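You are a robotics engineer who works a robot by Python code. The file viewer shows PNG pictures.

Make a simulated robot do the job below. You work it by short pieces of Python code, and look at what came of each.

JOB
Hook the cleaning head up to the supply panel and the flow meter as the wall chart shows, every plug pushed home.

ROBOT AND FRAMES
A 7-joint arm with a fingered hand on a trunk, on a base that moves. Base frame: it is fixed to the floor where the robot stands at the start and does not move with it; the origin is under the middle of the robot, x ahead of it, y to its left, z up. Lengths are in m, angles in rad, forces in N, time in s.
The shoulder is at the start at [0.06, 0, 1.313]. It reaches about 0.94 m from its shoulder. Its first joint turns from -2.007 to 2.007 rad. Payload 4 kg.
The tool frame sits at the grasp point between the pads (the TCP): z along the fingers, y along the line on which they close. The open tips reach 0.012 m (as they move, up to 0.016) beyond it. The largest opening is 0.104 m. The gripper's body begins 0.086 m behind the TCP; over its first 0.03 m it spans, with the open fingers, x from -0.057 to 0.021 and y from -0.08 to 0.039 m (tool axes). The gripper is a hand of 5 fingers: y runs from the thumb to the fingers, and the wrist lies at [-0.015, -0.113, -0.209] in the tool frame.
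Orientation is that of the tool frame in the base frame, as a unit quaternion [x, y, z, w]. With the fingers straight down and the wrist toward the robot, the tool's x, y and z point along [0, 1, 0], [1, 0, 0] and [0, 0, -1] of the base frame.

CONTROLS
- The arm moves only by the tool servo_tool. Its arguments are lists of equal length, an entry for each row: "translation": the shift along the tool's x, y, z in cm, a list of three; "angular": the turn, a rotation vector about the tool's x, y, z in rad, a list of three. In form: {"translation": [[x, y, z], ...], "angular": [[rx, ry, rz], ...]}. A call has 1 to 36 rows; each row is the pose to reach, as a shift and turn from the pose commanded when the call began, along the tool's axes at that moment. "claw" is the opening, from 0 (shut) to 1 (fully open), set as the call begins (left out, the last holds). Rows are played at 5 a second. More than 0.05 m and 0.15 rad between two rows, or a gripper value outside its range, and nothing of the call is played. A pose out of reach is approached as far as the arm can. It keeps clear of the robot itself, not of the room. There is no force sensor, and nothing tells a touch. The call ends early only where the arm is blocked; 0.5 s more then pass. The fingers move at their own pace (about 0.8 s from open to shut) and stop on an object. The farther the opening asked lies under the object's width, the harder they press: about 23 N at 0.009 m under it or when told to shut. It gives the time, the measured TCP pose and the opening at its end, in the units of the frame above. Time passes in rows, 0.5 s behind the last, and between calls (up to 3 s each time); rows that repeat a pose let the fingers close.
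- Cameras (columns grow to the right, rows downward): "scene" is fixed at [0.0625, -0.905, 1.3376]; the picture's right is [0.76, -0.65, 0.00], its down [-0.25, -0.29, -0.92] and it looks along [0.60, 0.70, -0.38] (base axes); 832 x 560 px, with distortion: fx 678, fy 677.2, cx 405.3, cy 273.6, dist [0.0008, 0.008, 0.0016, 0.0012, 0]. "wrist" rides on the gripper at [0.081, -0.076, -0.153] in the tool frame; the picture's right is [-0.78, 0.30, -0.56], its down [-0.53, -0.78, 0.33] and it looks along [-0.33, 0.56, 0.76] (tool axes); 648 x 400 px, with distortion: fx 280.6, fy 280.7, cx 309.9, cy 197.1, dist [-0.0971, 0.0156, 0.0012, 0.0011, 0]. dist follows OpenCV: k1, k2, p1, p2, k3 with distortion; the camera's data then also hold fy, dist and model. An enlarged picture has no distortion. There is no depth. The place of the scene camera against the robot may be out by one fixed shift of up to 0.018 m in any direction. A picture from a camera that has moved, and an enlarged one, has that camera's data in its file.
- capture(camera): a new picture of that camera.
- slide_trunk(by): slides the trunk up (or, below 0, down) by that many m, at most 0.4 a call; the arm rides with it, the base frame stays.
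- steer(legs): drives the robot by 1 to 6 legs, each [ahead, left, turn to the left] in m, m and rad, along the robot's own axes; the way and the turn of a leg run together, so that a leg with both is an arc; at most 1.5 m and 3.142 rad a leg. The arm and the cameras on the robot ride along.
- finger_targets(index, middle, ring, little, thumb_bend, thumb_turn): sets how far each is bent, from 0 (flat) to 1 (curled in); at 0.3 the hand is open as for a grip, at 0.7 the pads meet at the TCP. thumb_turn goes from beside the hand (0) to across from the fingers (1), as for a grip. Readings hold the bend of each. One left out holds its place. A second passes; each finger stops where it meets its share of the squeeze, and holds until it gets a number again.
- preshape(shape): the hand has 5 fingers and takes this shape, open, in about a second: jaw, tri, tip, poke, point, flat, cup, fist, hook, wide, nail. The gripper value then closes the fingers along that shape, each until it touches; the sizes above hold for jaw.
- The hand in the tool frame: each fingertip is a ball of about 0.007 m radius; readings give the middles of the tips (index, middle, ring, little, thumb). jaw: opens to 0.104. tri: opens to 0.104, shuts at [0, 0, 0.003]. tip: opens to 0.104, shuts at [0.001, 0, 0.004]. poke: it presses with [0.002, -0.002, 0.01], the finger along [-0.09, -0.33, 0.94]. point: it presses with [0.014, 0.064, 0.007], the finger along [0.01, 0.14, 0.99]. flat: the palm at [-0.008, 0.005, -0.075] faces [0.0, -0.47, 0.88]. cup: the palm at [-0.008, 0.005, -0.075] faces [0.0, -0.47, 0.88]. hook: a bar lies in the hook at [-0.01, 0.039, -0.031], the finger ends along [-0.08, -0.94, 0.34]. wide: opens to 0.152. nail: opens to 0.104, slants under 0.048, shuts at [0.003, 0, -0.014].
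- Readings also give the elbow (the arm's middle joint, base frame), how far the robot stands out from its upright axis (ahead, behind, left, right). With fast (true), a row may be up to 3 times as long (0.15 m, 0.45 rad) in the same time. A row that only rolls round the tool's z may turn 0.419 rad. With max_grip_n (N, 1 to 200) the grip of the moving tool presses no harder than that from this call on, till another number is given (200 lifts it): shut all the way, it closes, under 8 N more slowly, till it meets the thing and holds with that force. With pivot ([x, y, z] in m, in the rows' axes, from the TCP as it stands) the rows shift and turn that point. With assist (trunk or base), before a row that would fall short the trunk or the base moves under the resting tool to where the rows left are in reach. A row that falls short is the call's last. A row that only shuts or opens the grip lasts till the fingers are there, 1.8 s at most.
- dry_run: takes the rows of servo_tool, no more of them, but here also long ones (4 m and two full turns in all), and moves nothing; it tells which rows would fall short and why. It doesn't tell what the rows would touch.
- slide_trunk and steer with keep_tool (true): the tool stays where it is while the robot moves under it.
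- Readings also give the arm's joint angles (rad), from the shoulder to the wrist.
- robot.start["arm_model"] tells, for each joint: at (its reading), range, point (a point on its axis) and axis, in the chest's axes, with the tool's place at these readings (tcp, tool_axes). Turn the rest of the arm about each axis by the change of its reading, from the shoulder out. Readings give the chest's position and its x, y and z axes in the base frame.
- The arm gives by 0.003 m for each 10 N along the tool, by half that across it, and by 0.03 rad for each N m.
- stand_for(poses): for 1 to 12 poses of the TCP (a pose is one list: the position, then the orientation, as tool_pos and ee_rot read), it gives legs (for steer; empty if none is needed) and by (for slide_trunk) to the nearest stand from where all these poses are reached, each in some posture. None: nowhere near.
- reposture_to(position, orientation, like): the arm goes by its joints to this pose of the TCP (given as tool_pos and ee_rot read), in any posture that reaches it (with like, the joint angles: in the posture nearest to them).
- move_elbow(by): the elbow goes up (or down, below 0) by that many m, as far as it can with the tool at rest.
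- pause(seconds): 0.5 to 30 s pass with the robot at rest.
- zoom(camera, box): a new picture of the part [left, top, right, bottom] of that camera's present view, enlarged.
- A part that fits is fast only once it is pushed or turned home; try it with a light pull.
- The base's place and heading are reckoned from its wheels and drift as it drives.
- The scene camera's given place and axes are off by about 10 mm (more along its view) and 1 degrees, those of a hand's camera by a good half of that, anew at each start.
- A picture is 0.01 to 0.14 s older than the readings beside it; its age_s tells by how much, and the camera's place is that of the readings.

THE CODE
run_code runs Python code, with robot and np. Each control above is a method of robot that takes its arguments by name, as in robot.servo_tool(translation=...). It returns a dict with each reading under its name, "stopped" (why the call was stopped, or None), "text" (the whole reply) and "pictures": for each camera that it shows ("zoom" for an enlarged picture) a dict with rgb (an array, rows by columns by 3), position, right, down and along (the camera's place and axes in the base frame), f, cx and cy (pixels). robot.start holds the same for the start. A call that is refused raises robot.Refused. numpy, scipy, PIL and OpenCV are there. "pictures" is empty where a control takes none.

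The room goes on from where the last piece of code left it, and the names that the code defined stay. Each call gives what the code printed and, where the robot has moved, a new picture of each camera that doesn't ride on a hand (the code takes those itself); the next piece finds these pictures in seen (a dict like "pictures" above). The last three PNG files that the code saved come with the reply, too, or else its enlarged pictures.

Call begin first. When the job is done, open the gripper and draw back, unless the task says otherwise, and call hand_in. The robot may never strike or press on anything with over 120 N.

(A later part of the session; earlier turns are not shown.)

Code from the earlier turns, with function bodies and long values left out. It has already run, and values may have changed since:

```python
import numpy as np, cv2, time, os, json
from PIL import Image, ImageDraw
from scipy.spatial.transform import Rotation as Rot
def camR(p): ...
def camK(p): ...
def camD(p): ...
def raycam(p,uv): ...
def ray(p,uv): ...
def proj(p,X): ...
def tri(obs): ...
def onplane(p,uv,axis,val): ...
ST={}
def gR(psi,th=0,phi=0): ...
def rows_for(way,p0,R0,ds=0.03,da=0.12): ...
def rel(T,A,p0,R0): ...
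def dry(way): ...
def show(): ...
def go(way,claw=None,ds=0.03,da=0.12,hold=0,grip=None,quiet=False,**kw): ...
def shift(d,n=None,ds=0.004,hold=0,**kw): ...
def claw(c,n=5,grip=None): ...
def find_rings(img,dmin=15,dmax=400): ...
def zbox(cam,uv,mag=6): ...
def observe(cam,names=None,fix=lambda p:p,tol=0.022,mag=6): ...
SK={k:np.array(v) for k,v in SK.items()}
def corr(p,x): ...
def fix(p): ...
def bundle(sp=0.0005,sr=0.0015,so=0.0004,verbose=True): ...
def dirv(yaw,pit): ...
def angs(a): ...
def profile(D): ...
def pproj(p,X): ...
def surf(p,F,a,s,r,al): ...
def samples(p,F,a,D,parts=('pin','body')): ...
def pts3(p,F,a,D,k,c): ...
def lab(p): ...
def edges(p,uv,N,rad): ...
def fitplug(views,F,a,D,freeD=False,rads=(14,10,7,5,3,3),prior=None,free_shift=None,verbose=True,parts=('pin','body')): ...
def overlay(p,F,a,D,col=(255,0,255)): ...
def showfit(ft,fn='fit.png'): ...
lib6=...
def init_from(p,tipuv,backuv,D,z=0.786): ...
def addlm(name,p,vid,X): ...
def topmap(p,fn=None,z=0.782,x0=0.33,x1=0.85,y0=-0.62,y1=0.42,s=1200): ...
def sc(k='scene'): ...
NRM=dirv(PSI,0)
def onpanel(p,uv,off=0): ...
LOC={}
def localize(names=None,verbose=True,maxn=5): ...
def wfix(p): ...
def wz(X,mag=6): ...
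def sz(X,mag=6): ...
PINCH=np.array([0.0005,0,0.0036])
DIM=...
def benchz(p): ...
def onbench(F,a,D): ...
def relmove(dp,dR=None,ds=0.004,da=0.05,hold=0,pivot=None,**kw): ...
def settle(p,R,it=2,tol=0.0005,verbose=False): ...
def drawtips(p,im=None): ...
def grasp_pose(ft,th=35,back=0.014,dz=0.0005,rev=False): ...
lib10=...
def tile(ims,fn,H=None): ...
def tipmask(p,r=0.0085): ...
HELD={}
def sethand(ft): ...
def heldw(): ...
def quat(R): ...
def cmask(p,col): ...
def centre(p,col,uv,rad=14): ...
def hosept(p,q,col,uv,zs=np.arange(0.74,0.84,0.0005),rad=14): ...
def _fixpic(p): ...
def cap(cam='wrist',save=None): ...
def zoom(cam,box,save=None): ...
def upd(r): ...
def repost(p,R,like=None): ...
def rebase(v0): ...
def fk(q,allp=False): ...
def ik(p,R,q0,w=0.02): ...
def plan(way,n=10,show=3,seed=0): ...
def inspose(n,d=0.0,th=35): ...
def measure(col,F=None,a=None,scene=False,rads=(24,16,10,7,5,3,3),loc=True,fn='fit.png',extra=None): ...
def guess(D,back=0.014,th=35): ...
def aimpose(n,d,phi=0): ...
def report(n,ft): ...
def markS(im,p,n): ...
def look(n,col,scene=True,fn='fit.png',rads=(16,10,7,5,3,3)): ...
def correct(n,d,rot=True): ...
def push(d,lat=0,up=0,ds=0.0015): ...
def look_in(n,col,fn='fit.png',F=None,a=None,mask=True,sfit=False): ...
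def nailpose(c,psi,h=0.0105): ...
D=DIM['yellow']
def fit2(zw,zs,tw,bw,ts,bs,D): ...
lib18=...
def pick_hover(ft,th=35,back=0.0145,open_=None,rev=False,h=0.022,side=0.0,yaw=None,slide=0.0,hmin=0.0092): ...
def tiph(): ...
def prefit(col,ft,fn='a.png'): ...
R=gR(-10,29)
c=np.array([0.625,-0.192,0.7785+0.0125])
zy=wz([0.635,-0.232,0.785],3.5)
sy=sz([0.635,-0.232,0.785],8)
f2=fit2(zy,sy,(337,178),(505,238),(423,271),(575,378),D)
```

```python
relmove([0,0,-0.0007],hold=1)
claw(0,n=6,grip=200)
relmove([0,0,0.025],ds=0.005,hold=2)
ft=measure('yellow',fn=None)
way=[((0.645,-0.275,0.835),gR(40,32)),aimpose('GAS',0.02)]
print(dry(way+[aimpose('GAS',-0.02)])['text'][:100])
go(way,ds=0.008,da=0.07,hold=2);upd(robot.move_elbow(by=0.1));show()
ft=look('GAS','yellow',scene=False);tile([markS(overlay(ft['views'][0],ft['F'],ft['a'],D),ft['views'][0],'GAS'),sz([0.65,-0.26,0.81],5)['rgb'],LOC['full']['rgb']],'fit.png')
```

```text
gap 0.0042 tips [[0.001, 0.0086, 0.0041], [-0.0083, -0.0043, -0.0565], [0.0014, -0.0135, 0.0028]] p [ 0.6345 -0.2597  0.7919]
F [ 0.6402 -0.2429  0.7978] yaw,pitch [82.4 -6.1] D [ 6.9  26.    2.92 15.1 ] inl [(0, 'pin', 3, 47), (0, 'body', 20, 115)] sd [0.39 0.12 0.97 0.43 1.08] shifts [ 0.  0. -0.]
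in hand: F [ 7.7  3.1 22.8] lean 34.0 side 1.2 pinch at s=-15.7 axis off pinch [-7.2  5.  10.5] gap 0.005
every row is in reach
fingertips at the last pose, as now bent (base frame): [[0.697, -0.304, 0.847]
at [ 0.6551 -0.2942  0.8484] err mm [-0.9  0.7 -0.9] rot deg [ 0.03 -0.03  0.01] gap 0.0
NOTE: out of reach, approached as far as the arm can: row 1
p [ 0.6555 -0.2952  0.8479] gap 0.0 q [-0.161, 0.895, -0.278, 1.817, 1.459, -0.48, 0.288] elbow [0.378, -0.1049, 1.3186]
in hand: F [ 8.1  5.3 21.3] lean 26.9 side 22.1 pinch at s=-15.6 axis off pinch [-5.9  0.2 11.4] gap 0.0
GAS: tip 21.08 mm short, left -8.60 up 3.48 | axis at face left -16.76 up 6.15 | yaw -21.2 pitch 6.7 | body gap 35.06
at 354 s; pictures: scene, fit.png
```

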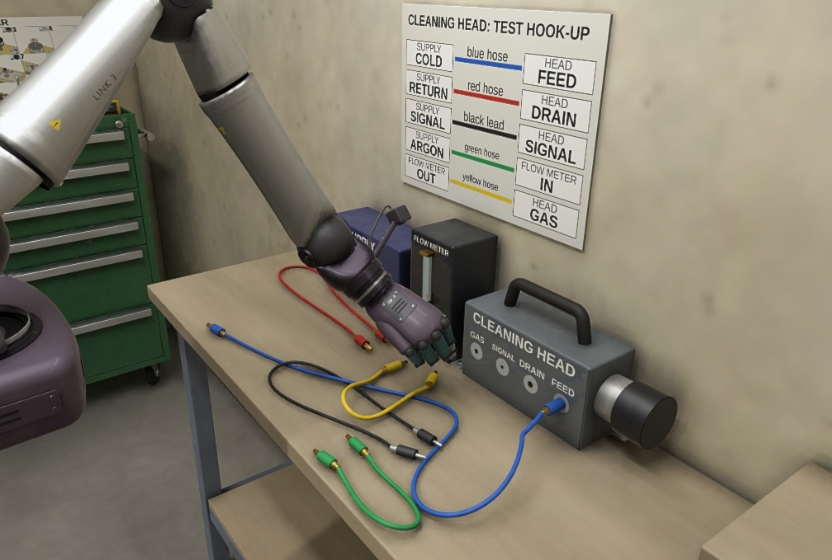

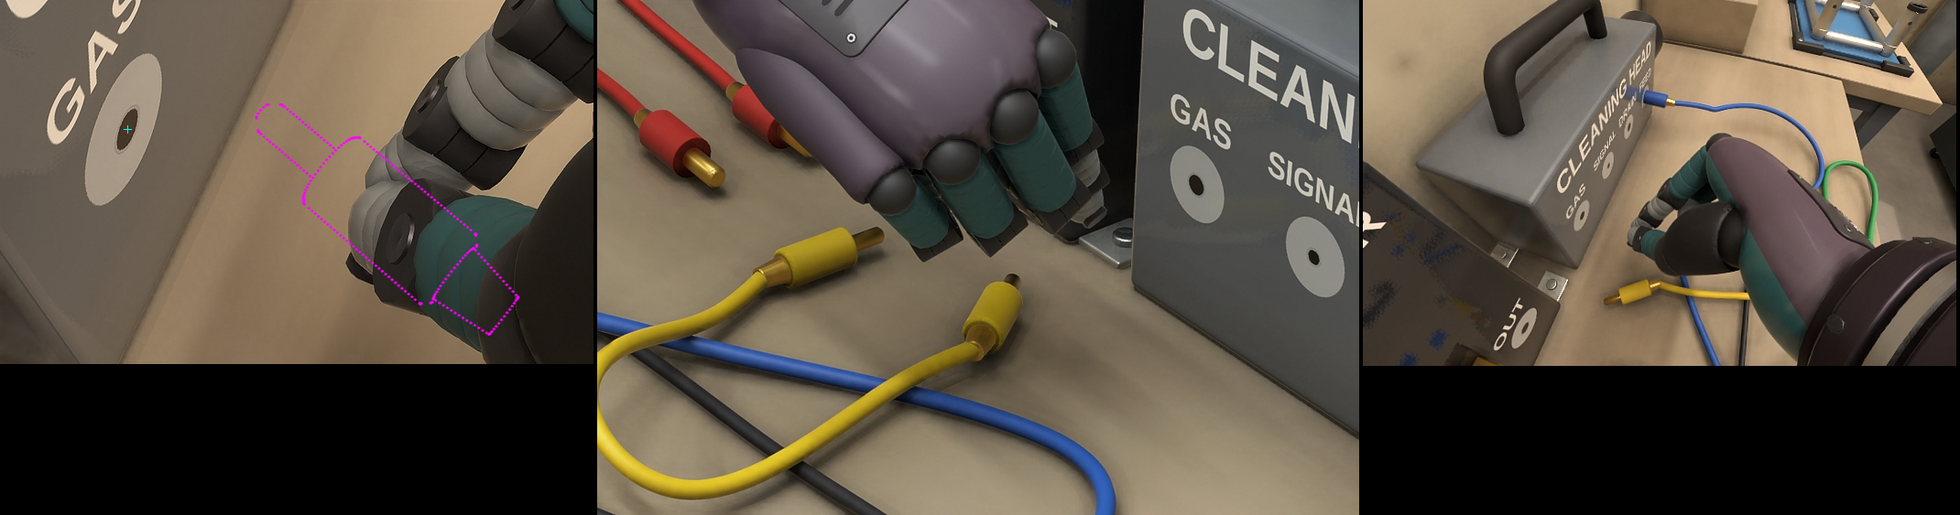

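```python
fs=sorted((f for f in os.listdir('pics') if f.endswith('.png')),key=lambda f:int(f.split('_')[0]))
print(fs[-26:])
wf=[i for i,f in enumerate(fs) if f.endswith('wrist.png')]
seg=fs[wf[-2]:wf[-1]];zz=[f for f in seg if 'zoom' in f];print(seg)
tile([np.array(Image.open('pics/'+f).convert('RGB')) for f in (seg[0],zz[-1])],'a.png')
```

```text
['763_wrist.png', '764_zoom.png', '765_zoom.png', '766_zoom.png', '767_zoom.png', '768_zoom.png', '769_zoom.png', '770_zoom.png', '771_scene.png', '775_wrist.png', '776_zoom.png', '777_zoom.png', '778_zoom.png', '779_zoom.png', '780_zoom.png', '781_zoom.png', '782_zoom.png', '786_wrist.png', '787_zoom.png', '788_zoom.png', '789_zoom.png', '790_zoom.png', '791_zoom.png', '792_zoom.png', '793_zoom.png', '794_scene.png']
['775_wrist.png', '776_zoom.png', '777_zoom.png', '778_zoom.png', '779_zoom.png', '780_zoom.png', '781_zoom.png', '782_zoom.png']
at 354 s; pictures: a.png
```

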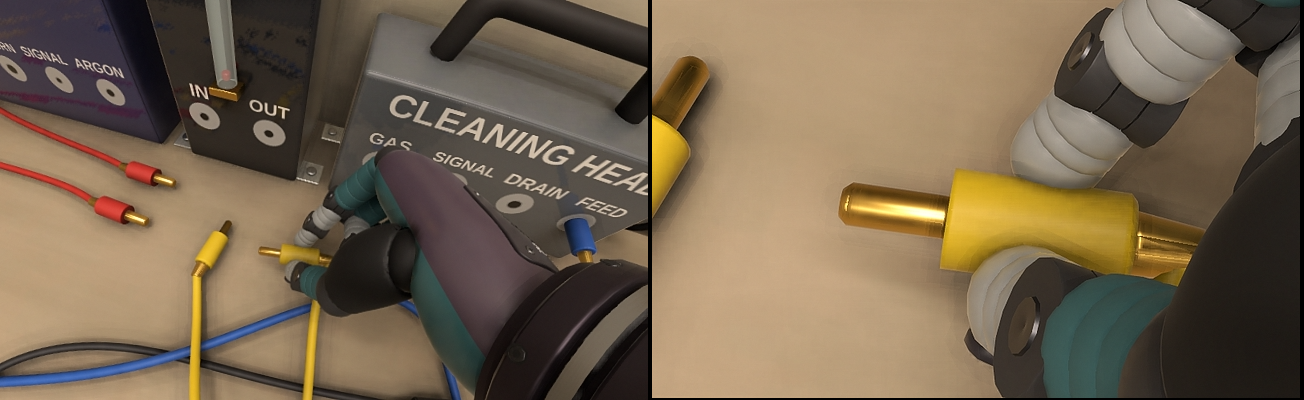

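```python
j=json.load(open('pics/782_zoom.json'));print(j)
p=wfix(dict(rgb=np.array(Image.open('pics/782_zoom.png').convert('RGB')),f=j['f'],cx=j['cx'],cy=j['cy'],cam='wrist'))
def at_depth(p,uv,X):
    o,d=ray(p,uv);return o+d*((X-o)@d)
Fw=LOC['tp']+LOC['tR']@np.array([0.012,0,0.014]);aw=LOC['tR']@np.array([0.85,0,0.53])
F=at_depth(p,(298,219),Fw);t=at_depth(p,(188,204),Fw+aw*0.015);a=(t-F)/np.linalg.norm(t-F)
m=np.zeros((398,648),np.uint8);cv2.circle(m,(385,312),72,1,-1);m[272:,420:]=1;p['mask']=m[:p['rgb'].shape[0]]
f=fitplug([p],F,a,D);sethand(f);showfit(f)
```

```text
{'position': [0.5567, -0.2489, 0.9858], 'right': [0.1908, -0.9733, 0.1272], 'down': [-0.8074, -0.2293, -0.5437], 'along': [0.5584, 0.0011, -0.8296], 'f': 1363.9, 'cx': 438.7, 'cy': -57.8, 'age_s': 0.044}
F [ 0.6723 -0.2904  0.8423] yaw,pitch [8.3 5.8] D [ 6.9  26.    2.92 15.1 ] inl [(0, 'pin', 45, 45), (0, 'body', 72, 132)] sd [0.06 0.12 0.29 0.13 0.26] shifts [0. 0. 0.]
in hand: F [11.4 -4.9 14.3] lean 28.1 side -11.0 pinch at s=-14.8 axis off pinch [-2.5 -1.3  4.1] gap 0.0
at 354 s; pictures: fit.png
```

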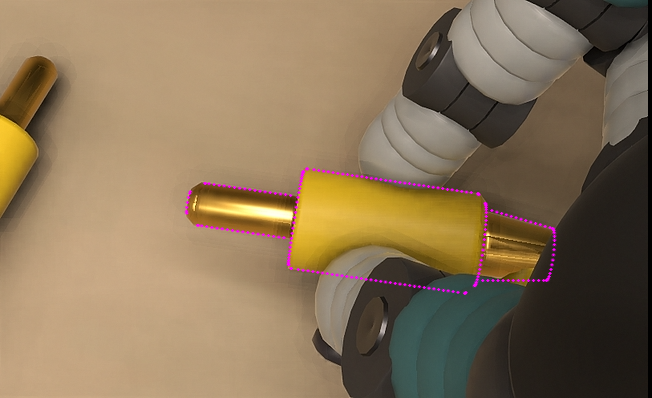

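```python
go(((0.63,-0.27,0.88),gR(20,25)),claw=0.2)
go(((0.645,-0.085,0.86),gR(20,25)),hold=1)
c0=np.array([0.585,-0.085,0.0]);res=[]
for th,ph in [(25,0),(25,5),(25,10),(10,0),(10,5),(0,4)]:
    R=gR(10,th,ph);c=c0+[0,0,benchz(c0)+0.016]
    go((c-R@PINCH+[0,0,0.008],R),quiet=True,ds=0.015,hold=1);localize(verbose=False,maxn=3)
    relmove(c-R@PINCH-LOC['tp'],R@LOC['tR'].T,hold=2);localize(verbose=False,maxn=3);h0=tiph()
    relmove([0,0,-(h0.mean()-7.5)*1e-3],ds=0.002,hold=3);localize(verbose=False,maxn=3);h=tiph()
    print(th,ph,'start',h0,'end',h,'mean %.1f'%h.mean())
    relmove([0,0,0.012])
relmove([0,0,0.05],ds=0.02);cap('wrist','w.png');
```

```text
at [ 0.6302 -0.2685  0.8801] err mm [-0.2 -1.5 -0.1] rot deg [-0.08 -0.16  0.29] gap 0.0219
at [ 0.6474 -0.0852  0.8597] err mm [-2.4  0.2  0.3] rot deg [-0.12 -0.17 -0.06] gap 0.0219
25 0 start [15.4 15.6] end [ 9.7 11.9] mean 10.8
25 5 start [13.4 17.7] end [10.1 13.7] mean 11.9
25 10 start [12.1 19.5] end [ 9.9 16. ] mean 12.9
10 0 start [15.1 16.2] end [ 9.1 10.3] mean 9.7
10 5 start [12.4 17.2] end [ 7.8 12.4] mean 10.1
0 4 start [12.5 16.6] end [ 8.1 12.2] mean 10.1
at 388 s; pictures: scene, w.png
```

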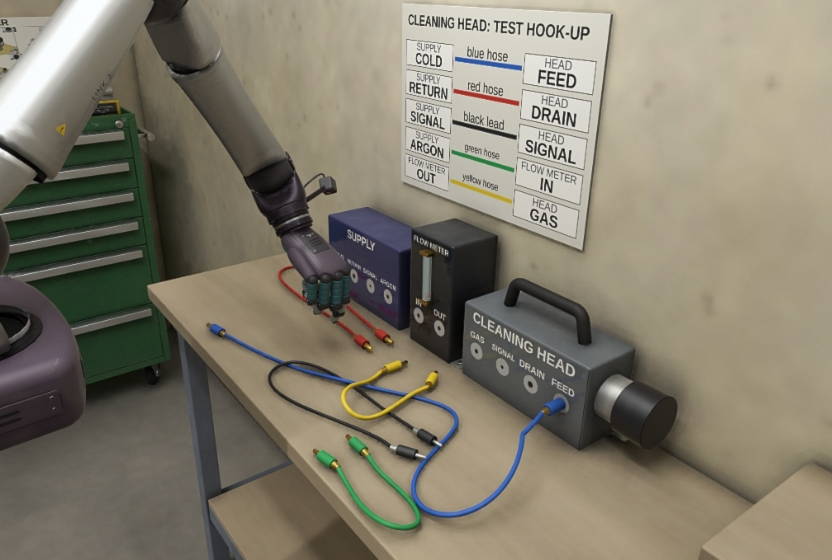

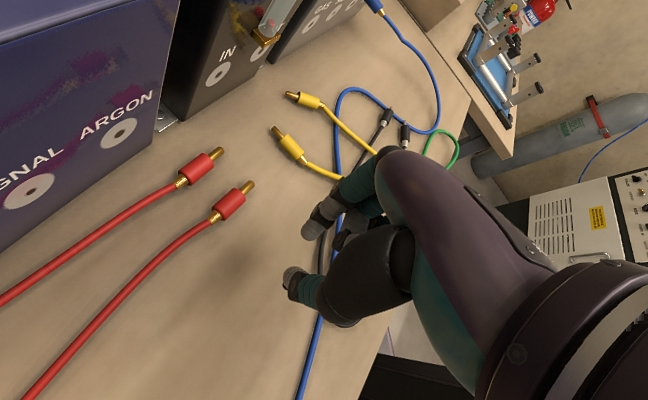

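```python
for th,ph in [(25,-3),(25,-7),(10,-3),(10,-7),(0,-2)]:
    R=gR(10,th,ph);c=c0+[0,0,benchz(c0)+0.016]
    go((c-R@PINCH+[0,0,0.008],R),quiet=True,ds=0.015,hold=1);localize(verbose=False,maxn=3)
    relmove(c-R@PINCH-LOC['tp'],R@LOC['tR'].T,hold=2);localize(verbose=False,maxn=3);h0=tiph()
    relmove([0,0,-(h0.mean()-7.0)*1e-3],ds=0.002,hold=3);localize(verbose=False,maxn=3);h=tiph()
    print(th,ph,'start',h0,'end',h,'mean %.1f'%h.mean())
    relmove([0,0,0.012])
relmove([0,0,0.06],ds=0.02)
go(((0.635,-0.29,0.865),gR(60,25)),hold=2);show()
w=localize();zy=wz([0.645,-0.24,0.785],3.5);sy=sz([0.645,-0.24,0.785],8);tile([zy['rgb'],sy['rgb']],'a.png')
```

```text
25 -3 start [16.2 15.4] end [11.2 11.4] mean 11.3
25 -7 start [16.9 12.8] end [14.  10.5] mean 12.2
10 -3 start [16.3 15.4] end [11.2 10.3] mean 10.8
10 -7 start [18.  14.4] end [13.9 10. ] mean 11.9
0 -2 start [16.3 15.2] end [10.1 10.3] mean 10.2
at [ 0.6332 -0.29    0.8646] err mm [1.8 0.  0.4] rot deg [-0.12  0.09  0.43] gap 0.021
p [ 0.6332 -0.29    0.8646] gap 0.021 q [0.897, 0.873, 0.585, 1.871, 0.101, -0.171, -0.075] elbow [0.2754, -0.3546, 1.3273]
loc ['GAS', 'OUT', 'IN'] d [ 0.17  0.28 -0.29  0.14  0.   -0.05] sd [0.15 0.15 0.16] cost 0.4 tool [ 0.6337 -0.291   0.8634] vs reading [ 0.6 -1.  -1.2]
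at 418 s; pictures: scene, a.png
```

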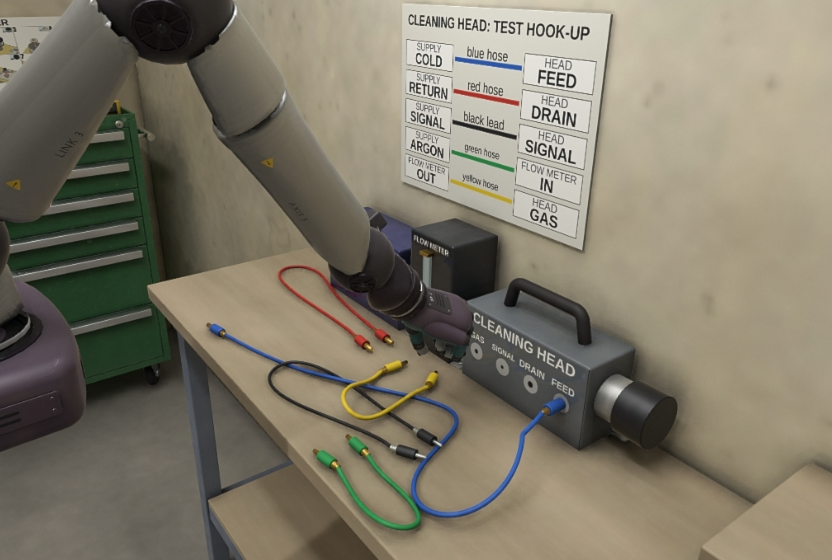

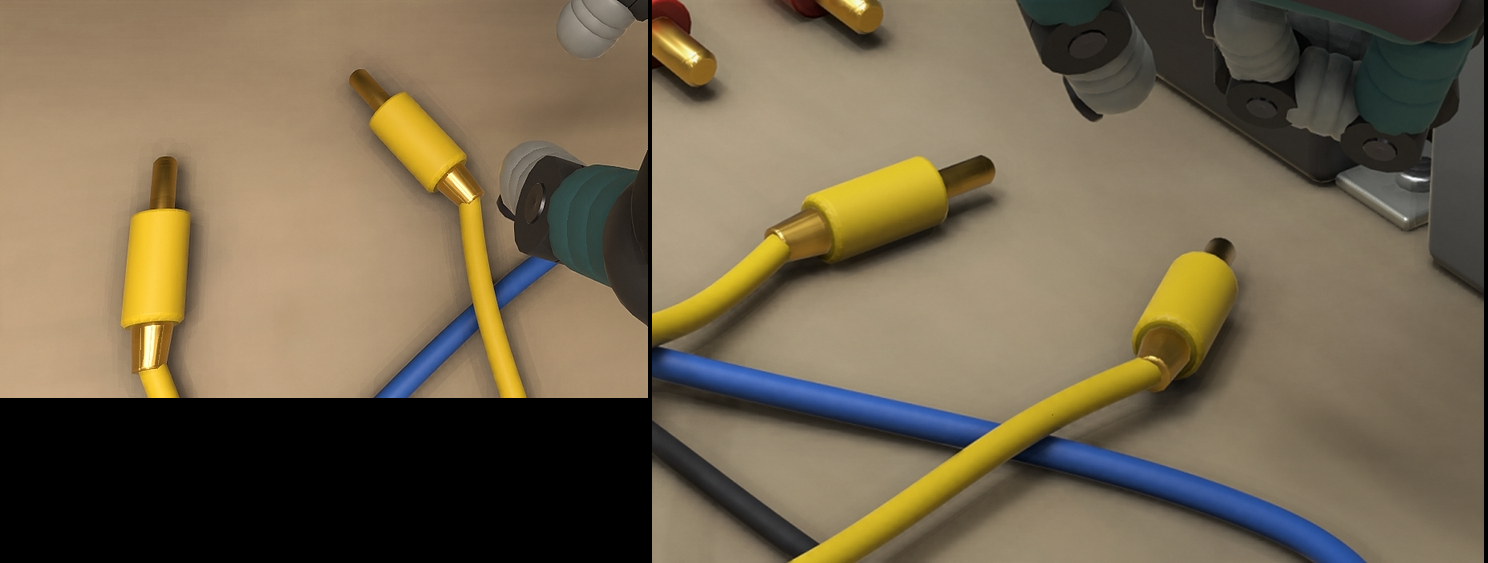

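```python
lib18=lib18.replace("slide=0.0,hmin=0.0092)","slide=0.0,hmin=0.0078,phi=0)").replace("R=gR(y+180,th) if rev else gR(y,th)\n    c=","R=gR(y+180,th,phi) if rev else gR(y,th,phi)\n    c=")
lib18+=r'''
def pivot_back(deg,dz=0.0012):
    ax=ST['R'][:,1];dR=Rot.from_rotvec(ax*np.radians(deg)).as_matrix()
    return relmove([0,0,dz],dR,da=0.05,hold=2,pivot=PINCH+[0,0,0.001])
def measure(col,F=None,a=None,scene=False,rads=(40,28,18,12,8,5,3,3),loc=True,fn='fit.png',extra=None):
    if loc: localize(verbose=False,maxn=3)
    if F is None: F,a=heldw()
    z=tipmask(wz(F-a*0.003,5));D=DIM[col];best=None
    ey=LOC['tR'][:,1];eu=np.cross(a,ey)
    for dy,sy_ in [(0,0),(-0.0025,-0.15),(0.0025,0.15),(-0.002,0),(0.002,0)]:
        ft=fitplug([z],F+ey*dy,a+ey*sy_,D,rads=rads[2:],verbose=False)
        if best is None or ft['inl']>best['inl']: best=ft
        if ft['inl']>0.72: break
    ft=best;print('inl %.2f'%ft['inl'],end=' ');sethand(ft);ft['im']=overlay(z,ft['F'],ft['a'],D)
    if fn: tile([ft['im']]+(extra or []),fn)
    return ft
'''
lib6=lib6.replace("return dict(F=F,a=a,D=D,sh=","return dict(inl=sum(int(((abs(e)<1)&(m[5]>0.3)).sum()) for e,m in zip(rr,M))/max(1,sum(len(e) for e in rr)),F=F,a=a,D=D,sh=")
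open('lib6.py','w').write(lib6);exec(lib6);exec(lib10)
open('lib18.py','w').write(lib18); exec(lib18)
f2=fit2(zy,sy,(356,76),(468,198),(570,248),(503,375),D)
upd(robot.move_elbow(by=0.1))
gp,gr=pick_hover(f2,th=11,open_=0.2,phi=2);show()
f=prefit('yellow',f2,fn='p.png');ims=[]
claw(0,n=8,grip=4);ft=measure('yellow',fn=None);ims.append(ft['im'])
pivot_back(20);ft=measure('yellow',F=ft['F'],a=ft['a'],fn=None);ims.append(ft['im']);print(tiph(),np.round(np.degrees(np.arcsin(LOC['tR'][2,0])),1))
relmove([0,0,0.008],hold=2);ft=measure('yellow',fn=None);ims.append(ft['im'])
tile(ims,'a.png')
```

```text
tri [ 0.2  0.2 47.9]
F [ 0.6651 -0.2556  0.7851] yaw,pitch [32.6 -2.9] D [ 6.9001 26.      2.92   15.1   ] inl [(0, 'pin', 41, 41), (0, 'body', 118, 118), (1, 'pin', 18, 21), (1, 'body', 121, 121)] sd [0.09 0.07 0.11 0.06 0.12] shifts [-0.02  0.01 -0.01  0.02 -0.01  0.01]
NOTE: out of reach, approached as far as the arm can: row 1
at [ 0.6549 -0.2645  0.8101] err mm [-2.9  0.4  1.4] rot deg [ 0.16 -0.19 -0.35] gap 0.021
hover err [  0.4   1.5 -11.4]
low err [-1.1 -1.2 -4.3]
down err [-0.3 -0.8 -2.5] gap 0.0212 tip heights [10.  11.8]
p [ 0.6508 -0.2622  0.793 ] gap 0.0212 q [-0.293, 1.035, -0.543, 1.735, 0.014, -0.021, 1.159] elbow [0.3947, -0.0577, 1.2842]
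in hand: F [13.8 -0.   8.6] lean 16.1 side 0.7 pinch at s=-14.2 axis off pinch [-0.5  0.5  1.6] gap 0.0212
gap 0.007 tips [[0.001, 0.0134, 0.0053], [-0.0079, -0.0041, -0.0557], [0.0, -0.0117, 0.0036]] p [ 0.6514 -0.2653  0.7925]
inl 0.67 in hand: F [13.9  0.2  9.4] lean 12.9 side 1.0 pinch at s=-14.1 axis off pinch [-0.4 -0.9  1.8] gap 0.007
inl 0.69 in hand: F [12.2 -0.6 13.4] lean 26.5 side -0.8 pinch at s=-14.4 axis off pinch [-1.4 -0.4  2.7] gap 0.0069
[10.3 11.4] 31.3
inl 0.58 in hand: F [12.5 -0.1 12.8] lean 24.0 side 1.3 pinch at s=-14.3 axis off pinch [-1.2 -0.5  2.8] gap 0.0069
at 431 s; pictures: scene, p.png, a.png
```

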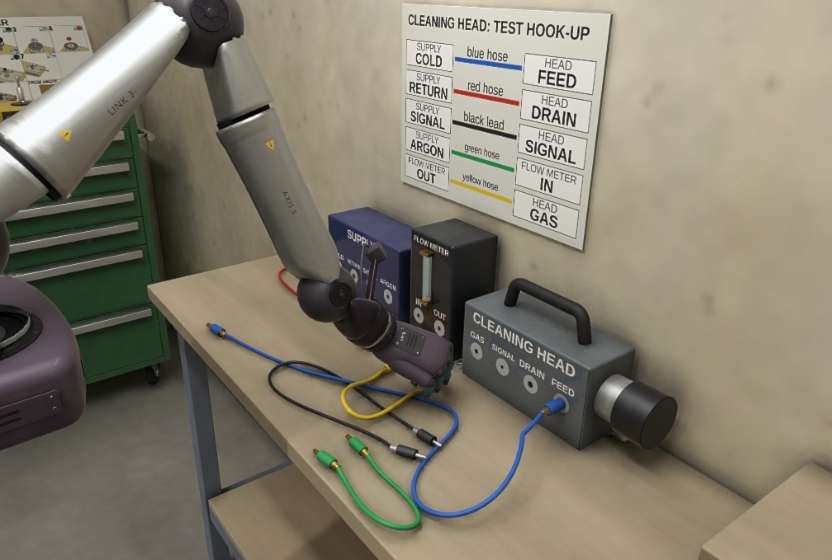

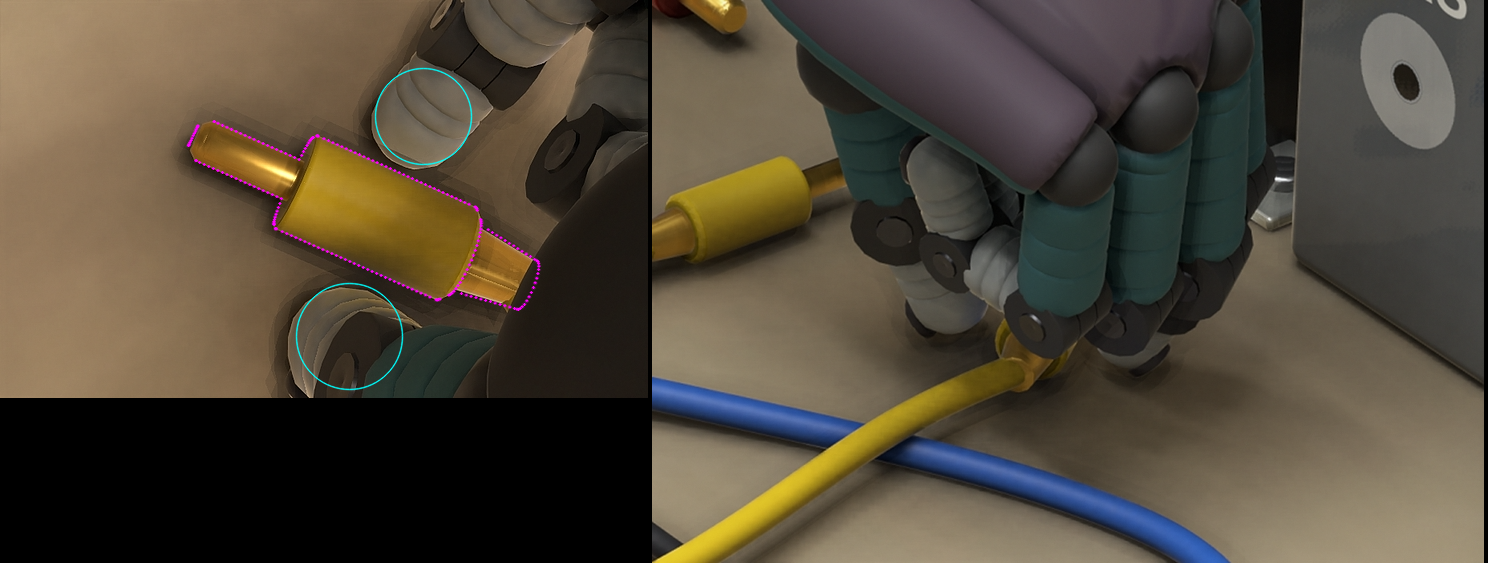

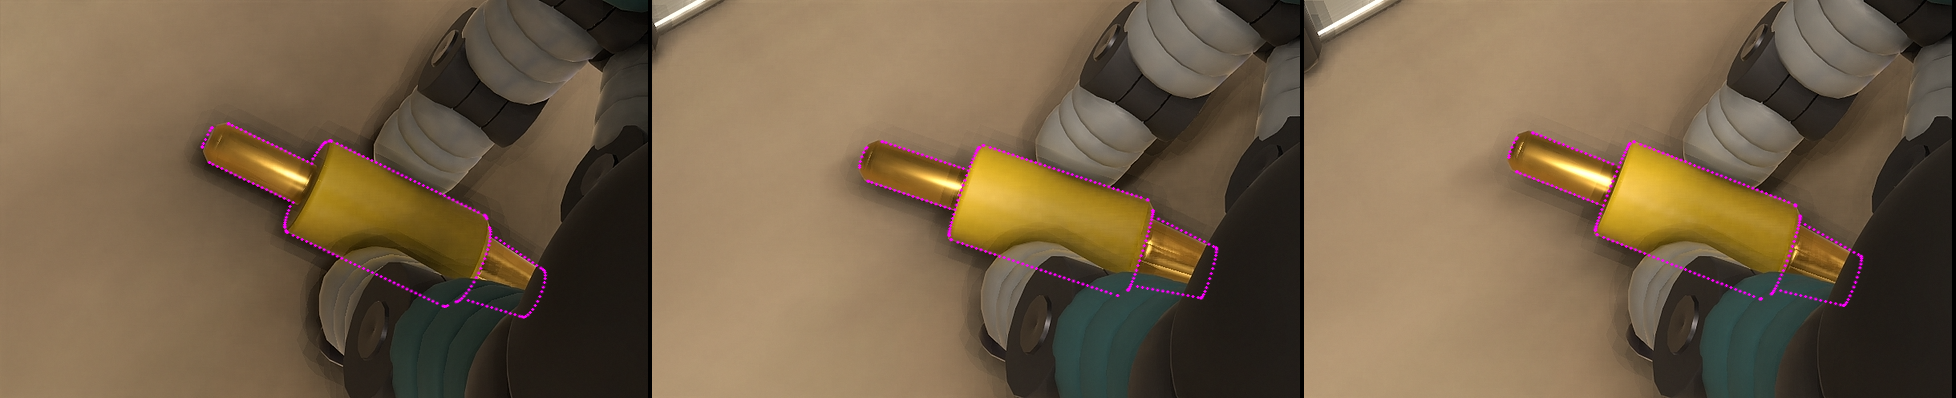

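```python
ims=[]
for g in (7,11,16):
    upd(robot.servo_tool(translation=[[0,0,0]]*8,angular=[[0,0,0]]*8,max_grip_n=g))
    print(g,[ST['r']['fingertips'][i] for i in (0,4)]);ft=measure('yellow',fn=None);ims.append(ft['im'])
tile(ims,'a.png')
```

```text
7 [[0.0008, 0.0113, 0.0044], [0.0, -0.0117, 0.0036]]
inl 0.65 in hand: F [12.5 -0.1 12.5] lean 22.7 side 0.4 pinch at s=-14.5 axis off pinch [-1.2  0.   2.9] gap 0.0077
11 [[0.0008, 0.0113, 0.0044], [0.0, -0.0117, 0.0036]]
inl 0.67 in hand: F [12.6 -0.1 12.1] lean 20.4 side 0.2 pinch at s=-14.2 axis off pinch [-1.2  0.1  3.2] gap 0.0086
16 [[0.0008, 0.0125, 0.0052], [0.0003, -0.0111, 0.0043]]
inl 0.71 in hand: F [12.5  0.3 13. ] lean 21.8 side -0.5 pinch at s=-14.2 axis off pinch [-1.2 -0.3  3. ] gap 0.0055
at 436 s; pictures: scene, a.png
```

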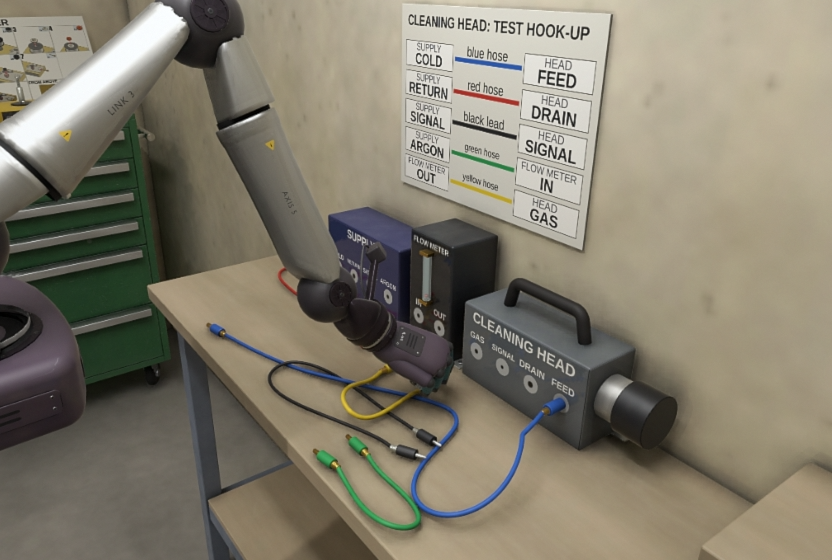

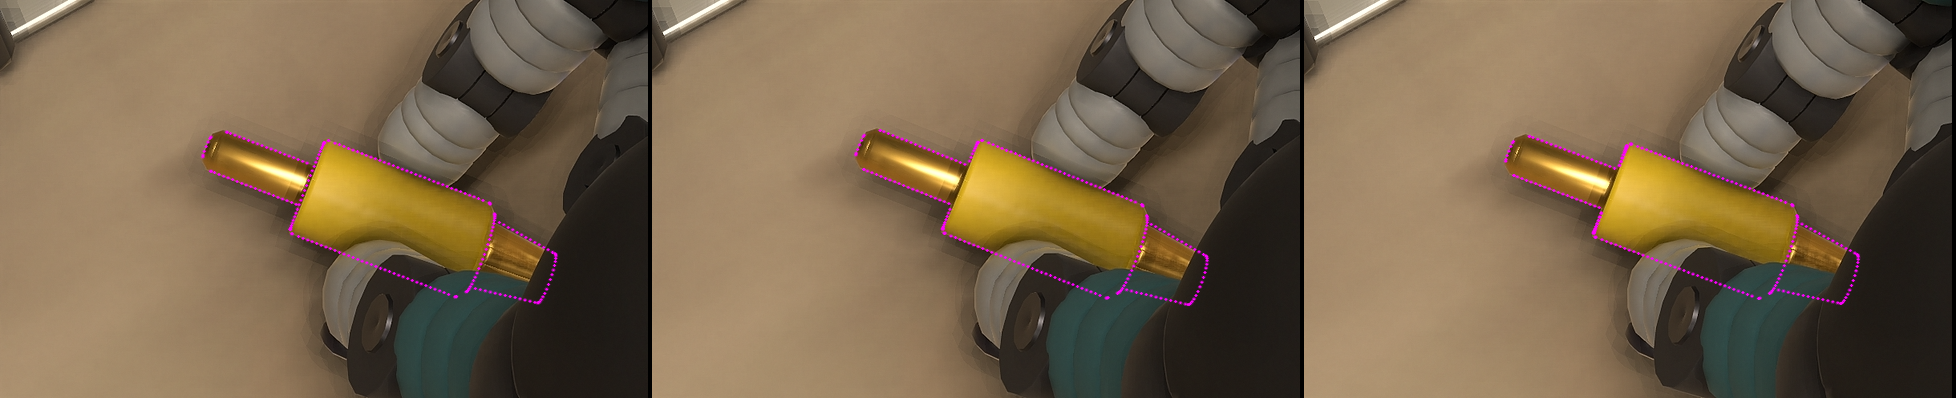

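```python
localize(verbose=False,maxn=3)
way=[(LOC['tp']+[0,-0.005,0.03],gR(25,27)),aimpose('GAS',0.018)]
print(dry(way+[aimpose('GAS',-0.02)])['text'][:100])
go(way,ds=0.007,da=0.06,hold=2,grip=12);show()
ft=measure('yellow',fn=None);report('GAS',ft)
tile([markS(ft['im'],ft['views'][0],'GAS'),sz([0.65,-0.26,0.81],5)['rgb'],LOC['full']['rgb']],'fit.png')
```

```text
every row is in reach
fingertips at the last pose, as now bent (base frame): [[0.696, -0.307, 0.838]
at [ 0.6585 -0.2944  0.8417] err mm [ 0.3 -1.6 -1.3] rot deg [0.31 0.24 0.13] gap 0.0061
p [ 0.6585 -0.2944  0.8417] gap 0.0061 q [-0.621, 1.225, -0.988, 1.669, 0.511, 0.361, 1.529] elbow [0.3753, 0.0456, 1.221]
inl 0.70 in hand: F [12.3  0.5 12.8] lean 19.5 side 0.0 pinch at s=-13.9 axis off pinch [-1.6  0.3  4.6] gap 0.0061
GAS: tip 19.34 mm short, left 0.78 up 0.93 | axis at face left 0.60 up 1.78 | yaw -0.5 pitch 2.5 | body gap 34.43
at 439 s; pictures: scene, fit.png
```

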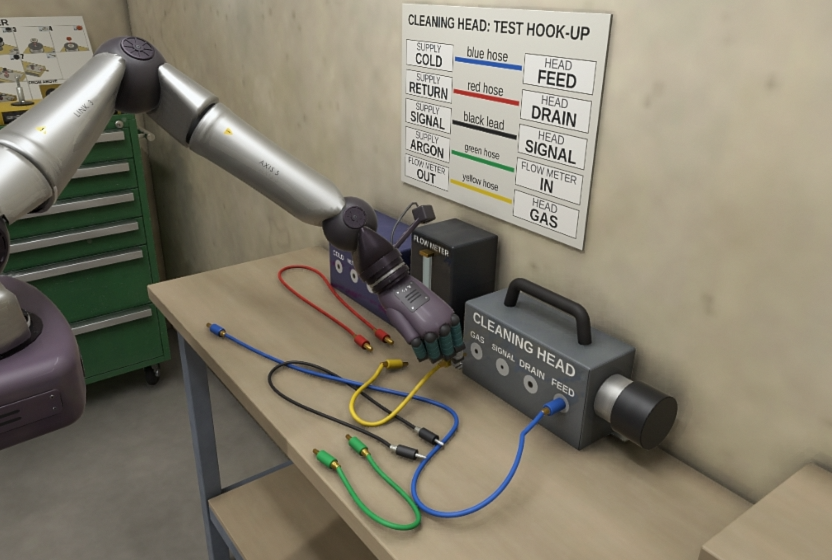

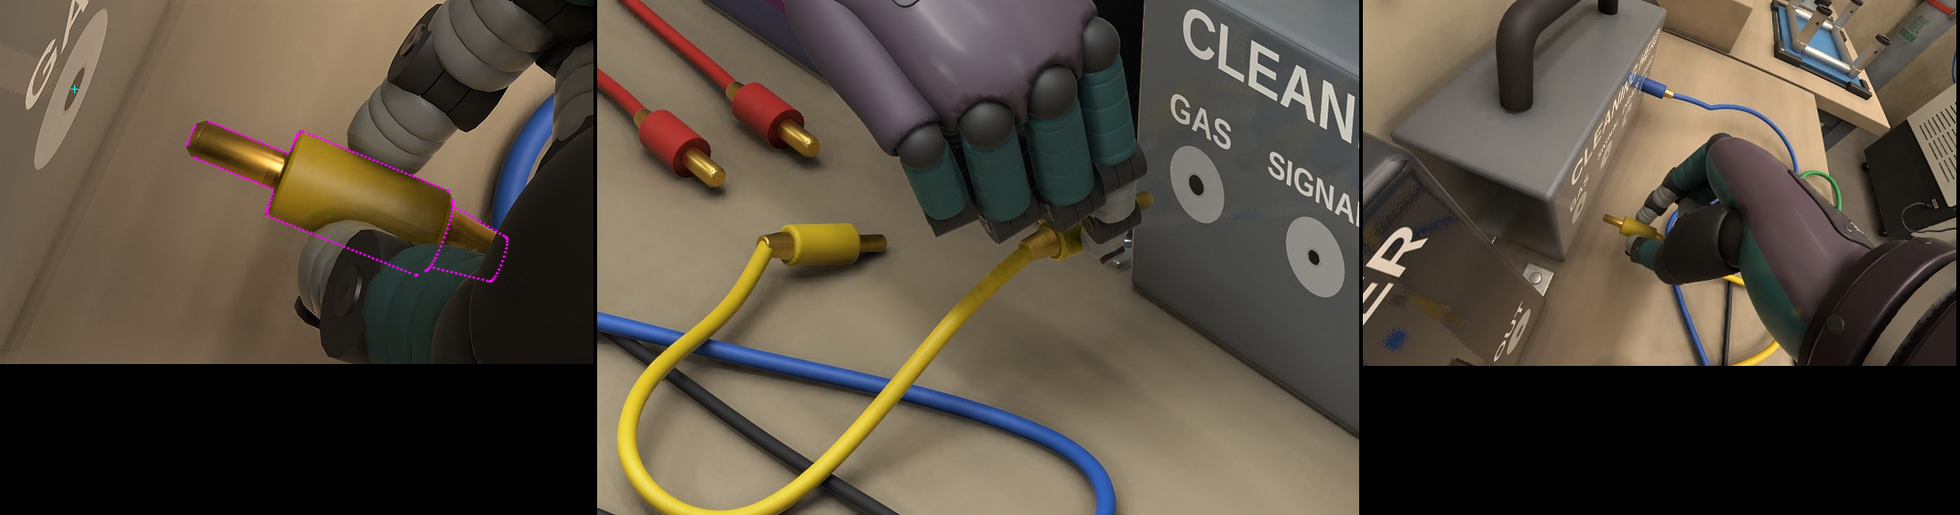

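```python
lib19=r'''
def both(n,ft,fn='fit.png'):
    s=sz(SK[n]-NRM*0.018,10);z=ft['views'][0]
    tile([markS(overlay(z,ft['F'],ft['a'],ft['D']),z,n),markS(overlay(s,ft['F'],ft['a'],ft['D']),s,n)],fn);return s
def approach(n,col,d,rot=False):
    correct(n,d,rot=rot);localize(maxn=3);ft=measure(col,loc=False,fn=None);ft['e'],ft['ang']=report(n,ft);return ft
'''
open('lib19.py','w').write(lib19); exec(lib19)
ft=approach('GAS','yellow',0.005);s=both('GAS',ft)
```

```text
loc ['OUT', 'GAS', 'HSIG'] d [ 0.1   0.43 -0.4   0.37 -0.03  0.47] sd [0.11 0.11 0.11] cost 3.9 tool [ 0.6714 -0.2963  0.8414] vs reading [ 0.1 -0.5  0. ]
inl 0.67 in hand: F [12.3  0.5 12.9] lean 19.6 side 0.0 pinch at s=-13.9 axis off pinch [-1.6  0.3  4.6] gap 0.0061
GAS: tip 5.66 mm short, left 0.21 up 1.69 | axis at face left 0.16 up 1.93 | yaw -0.6 pitch 2.4 | body gap 20.75
at 441 s; pictures: scene, fit.png
```

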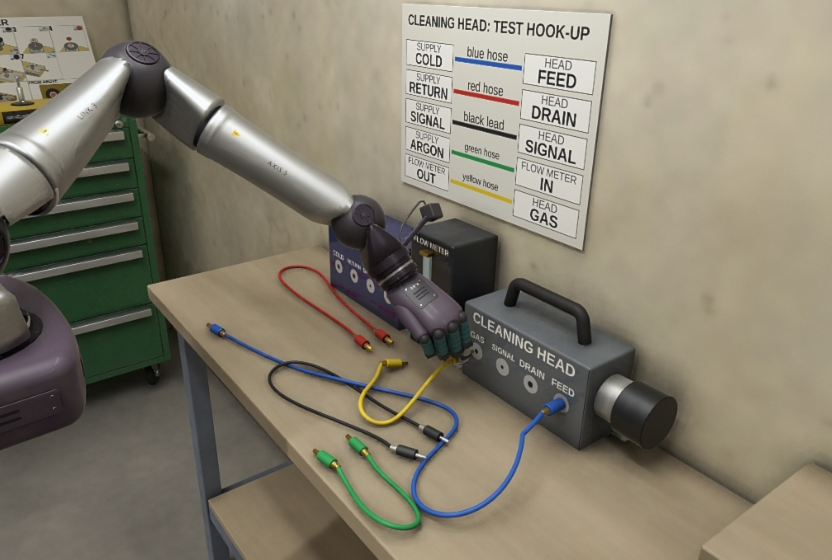

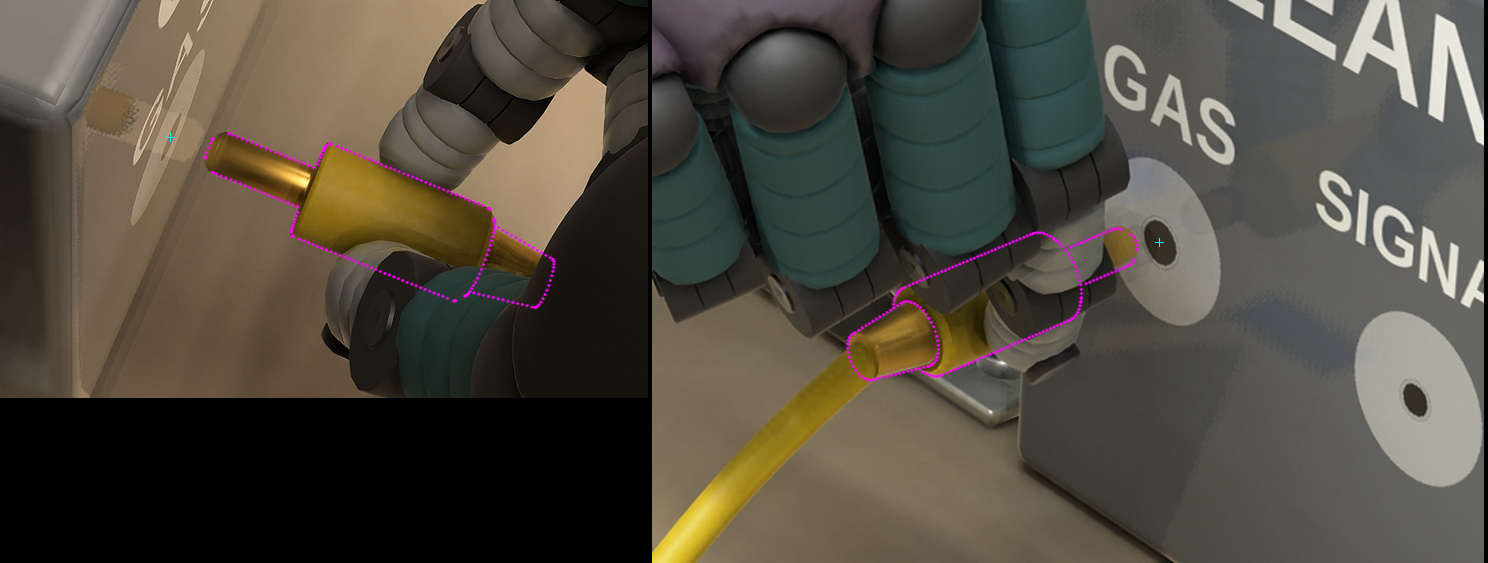

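```python
for i in range(4):
    ft=approach('GAS','yellow',0.0025)
    if np.hypot(*ft['e'][1:])<0.0006: break
else: raise SystemExit('not aligned')
push(ft['e'][0]+0.006,lat=-ft['e'][1]*0.5,up=-ft['e'][2]*0.5)
ft=look_in('GAS','yellow')
```

```text
loc ['OUT', 'HSIG'] d [ 0.03  0.89 -0.31  0.23 -0.    0.1 ] sd [0.11 0.11 0.13] cost 1.6 tool [ 0.6749 -0.2973  0.8382] vs reading [-0.3 -0.1  0.2]
inl 0.69 in hand: F [12.3  0.5 12.9] lean 19.5 side -0.0 pinch at s=-13.9 axis off pinch [-1.6  0.3  4.6] gap 0.0061
GAS: tip 2.11 mm short, left -0.53 up -1.41 | axis at face left -0.55 up -1.31 | yaw -0.5 pitch 2.5 | body gap 17.20
loc ['OUT', 'HSIG'] d [-0.4   0.13 -0.76  0.1   0.1   0.4 ] sd [0.11 0.11 0.13] cost 1.7 tool [ 0.6754 -0.2972  0.8405] vs reading [-0.8 -1.  -1.1]
inl 0.69 in hand: F [12.3  0.5 12.8] lean 19.4 side -0.0 pinch at s=-13.9 axis off pinch [-1.6  0.3  4.6] gap 0.0061
GAS: tip 1.64 mm short, left -0.36 up 0.91 | axis at face left -0.37 up 0.99 | yaw -0.5 pitch 2.5 | body gap 16.72
loc ['OUT', 'HSIG'] d [ 0.12  0.53  0.59  0.04 -0.03 -0.12] sd [0.11 0.11 0.13] cost 1.1 tool [ 0.6748 -0.2957  0.8384] vs reading [-0.6  0.5  0.4]
inl 0.68 in hand: F [12.2  0.5 12.9] lean 19.6 side 0.0 pinch at s=-13.9 axis off pinch [-1.7  0.3  4.7] gap 0.0061
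GAS: tip 2.35 mm short, left 1.01 up -1.31 | axis at face left 0.99 up -1.22 | yaw -0.5 pitch 2.4 | body gap 17.44
loc ['OUT', 'HSIG'] d [ 0.14  0.54 -0.58  0.16 -0.02  0.5 ] sd [0.11 0.11 0.13] cost 1.7 tool [ 0.6743 -0.2964  0.8398] vs reading [-0.  -0.1 -0.2]
inl 0.68 in hand: F [12.2  0.6 12.9] lean 19.7 side 0.0 pinch at s=-13.9 axis off pinch [-1.7  0.3  4.7] gap 0.0061
GAS: tip 2.78 mm short, left 0.29 up 0.07 | axis at face left 0.26 up 0.19 | yaw -0.6 pitch 2.3 | body gap 17.87
in hand: F [11.5  0.2 12.5] lean 22.5 side -1.4 pinch at s=-13.3 axis off pinch [-1.6  0.2  3.8] gap 0.0069
GAS: tip -4.11 mm short, left -0.10 up -0.16 | axis at face left -0.15 up -0.11 | yaw 0.7 pitch -0.6 | body gap 10.99
   tool depth -26.3 left 0.1 up 7.3 tips [[0.0013, 0.0121, 0.004], [0.0003, -0.0116, 0.0032]]
at 446 s; pictures: scene, fit.png
```

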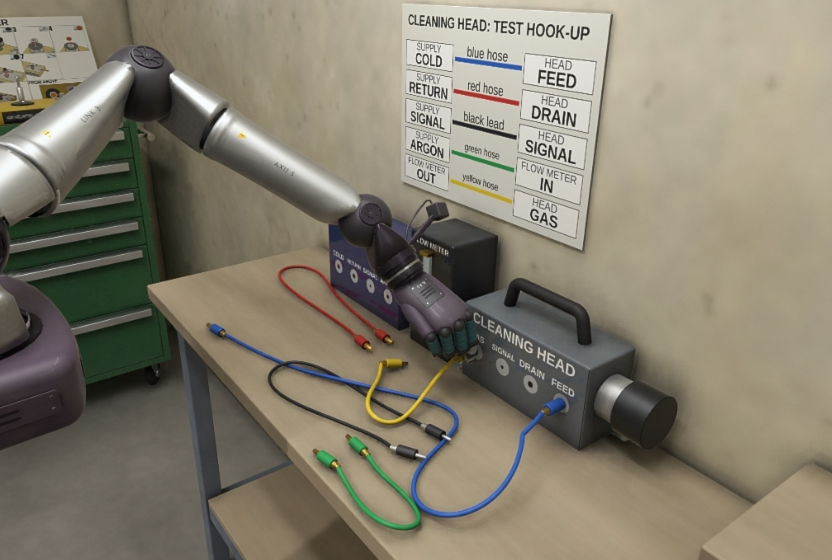

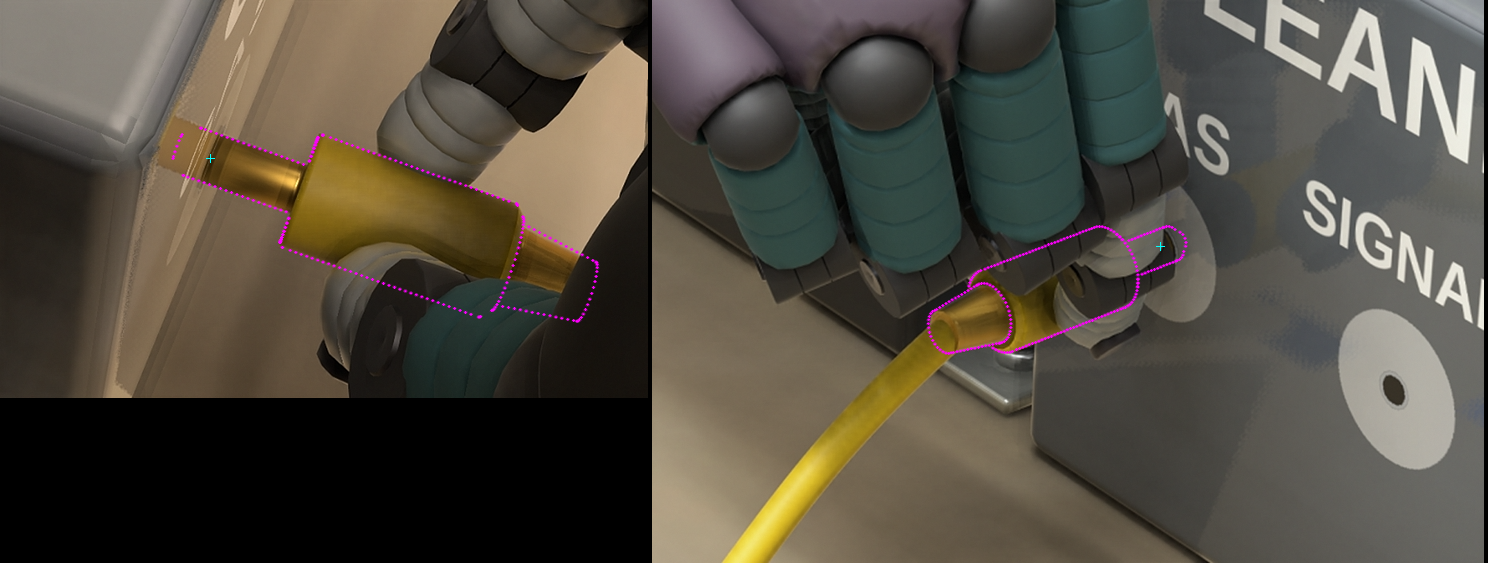

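```python
lib19+=r'''
def pushhome(n,col,steps=8,first=0.004):
    ims=[];last=None
    for i in range(steps):
        relmove(NRM*(first if i==0 else 0.003),ds=0.0015,hold=2,max_grip_n=200 if i>0 else 16)
        ft=look_in(n,col,fn=None);ims.append(ft['ims'][0])
        if ST['r']['finger_gap']<0.002 or HELD['F'][0]<0.006: print('grip going');break
        if ft['gap']<0.0016:
            if last is not None and last<0.0016: break
        last=ft['gap']
    tile(ims[-3:],'a.png');return ft
'''
open('lib19.py','w').write(lib19); exec(lib19)
ft=pushhome('GAS','yellow',steps=6)
```

```text
in hand: F [10.1  0.7 12.4] lean 21.7 side 1.6 pinch at s=-12.7 axis off pinch [-1.8 -0.   4.4] gap 0.0074
GAS: tip -6.97 mm short, left -0.67 up 0.17 | axis at face left -0.42 up 0.13 | yaw -2.1 pitch 0.4 | body gap 8.12
   tool depth -22.1 left 0.7 up 7.8 tips [[0.0009, 0.0114, 0.0037], [-0.0007, -0.0107, 0.0029]]
in hand: F [ 7.4 -0.5 15.9] lean 19.9 side 1.5 pinch at s=-10.1 axis off pinch [-3.8 -1.5 10.6] gap 0.005
GAS: tip -8.94 mm short, left -0.65 up 0.49 | axis at face left -0.34 up 0.14 | yaw -2.0 pitch 2.2 | body gap 6.14
   tool depth -19.0 left -0.4 up 11.9 tips [[0.0006, 0.0063, 0.0034], [0.0028, -0.0048, 0.0003]]
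in hand: F [ 5.7 -0.6 16.4] lean 18.6 side 0.3 pinch at s=-8.5 axis off pinch [-4.  -1.8 11.8] gap 0.0044
GAS: tip -9.93 mm short, left 0.06 up 0.54 | axis at face left 0.20 up -0.06 | yaw -0.8 pitch 3.5 | body gap 5.14
   tool depth -16.6 left -0.2 up 12.7 tips [[0.0019, 0.0062, 0.003], [0.0015, -0.0039, 0.0008]]
grip going
at 451 s; pictures: scene, a.png
```

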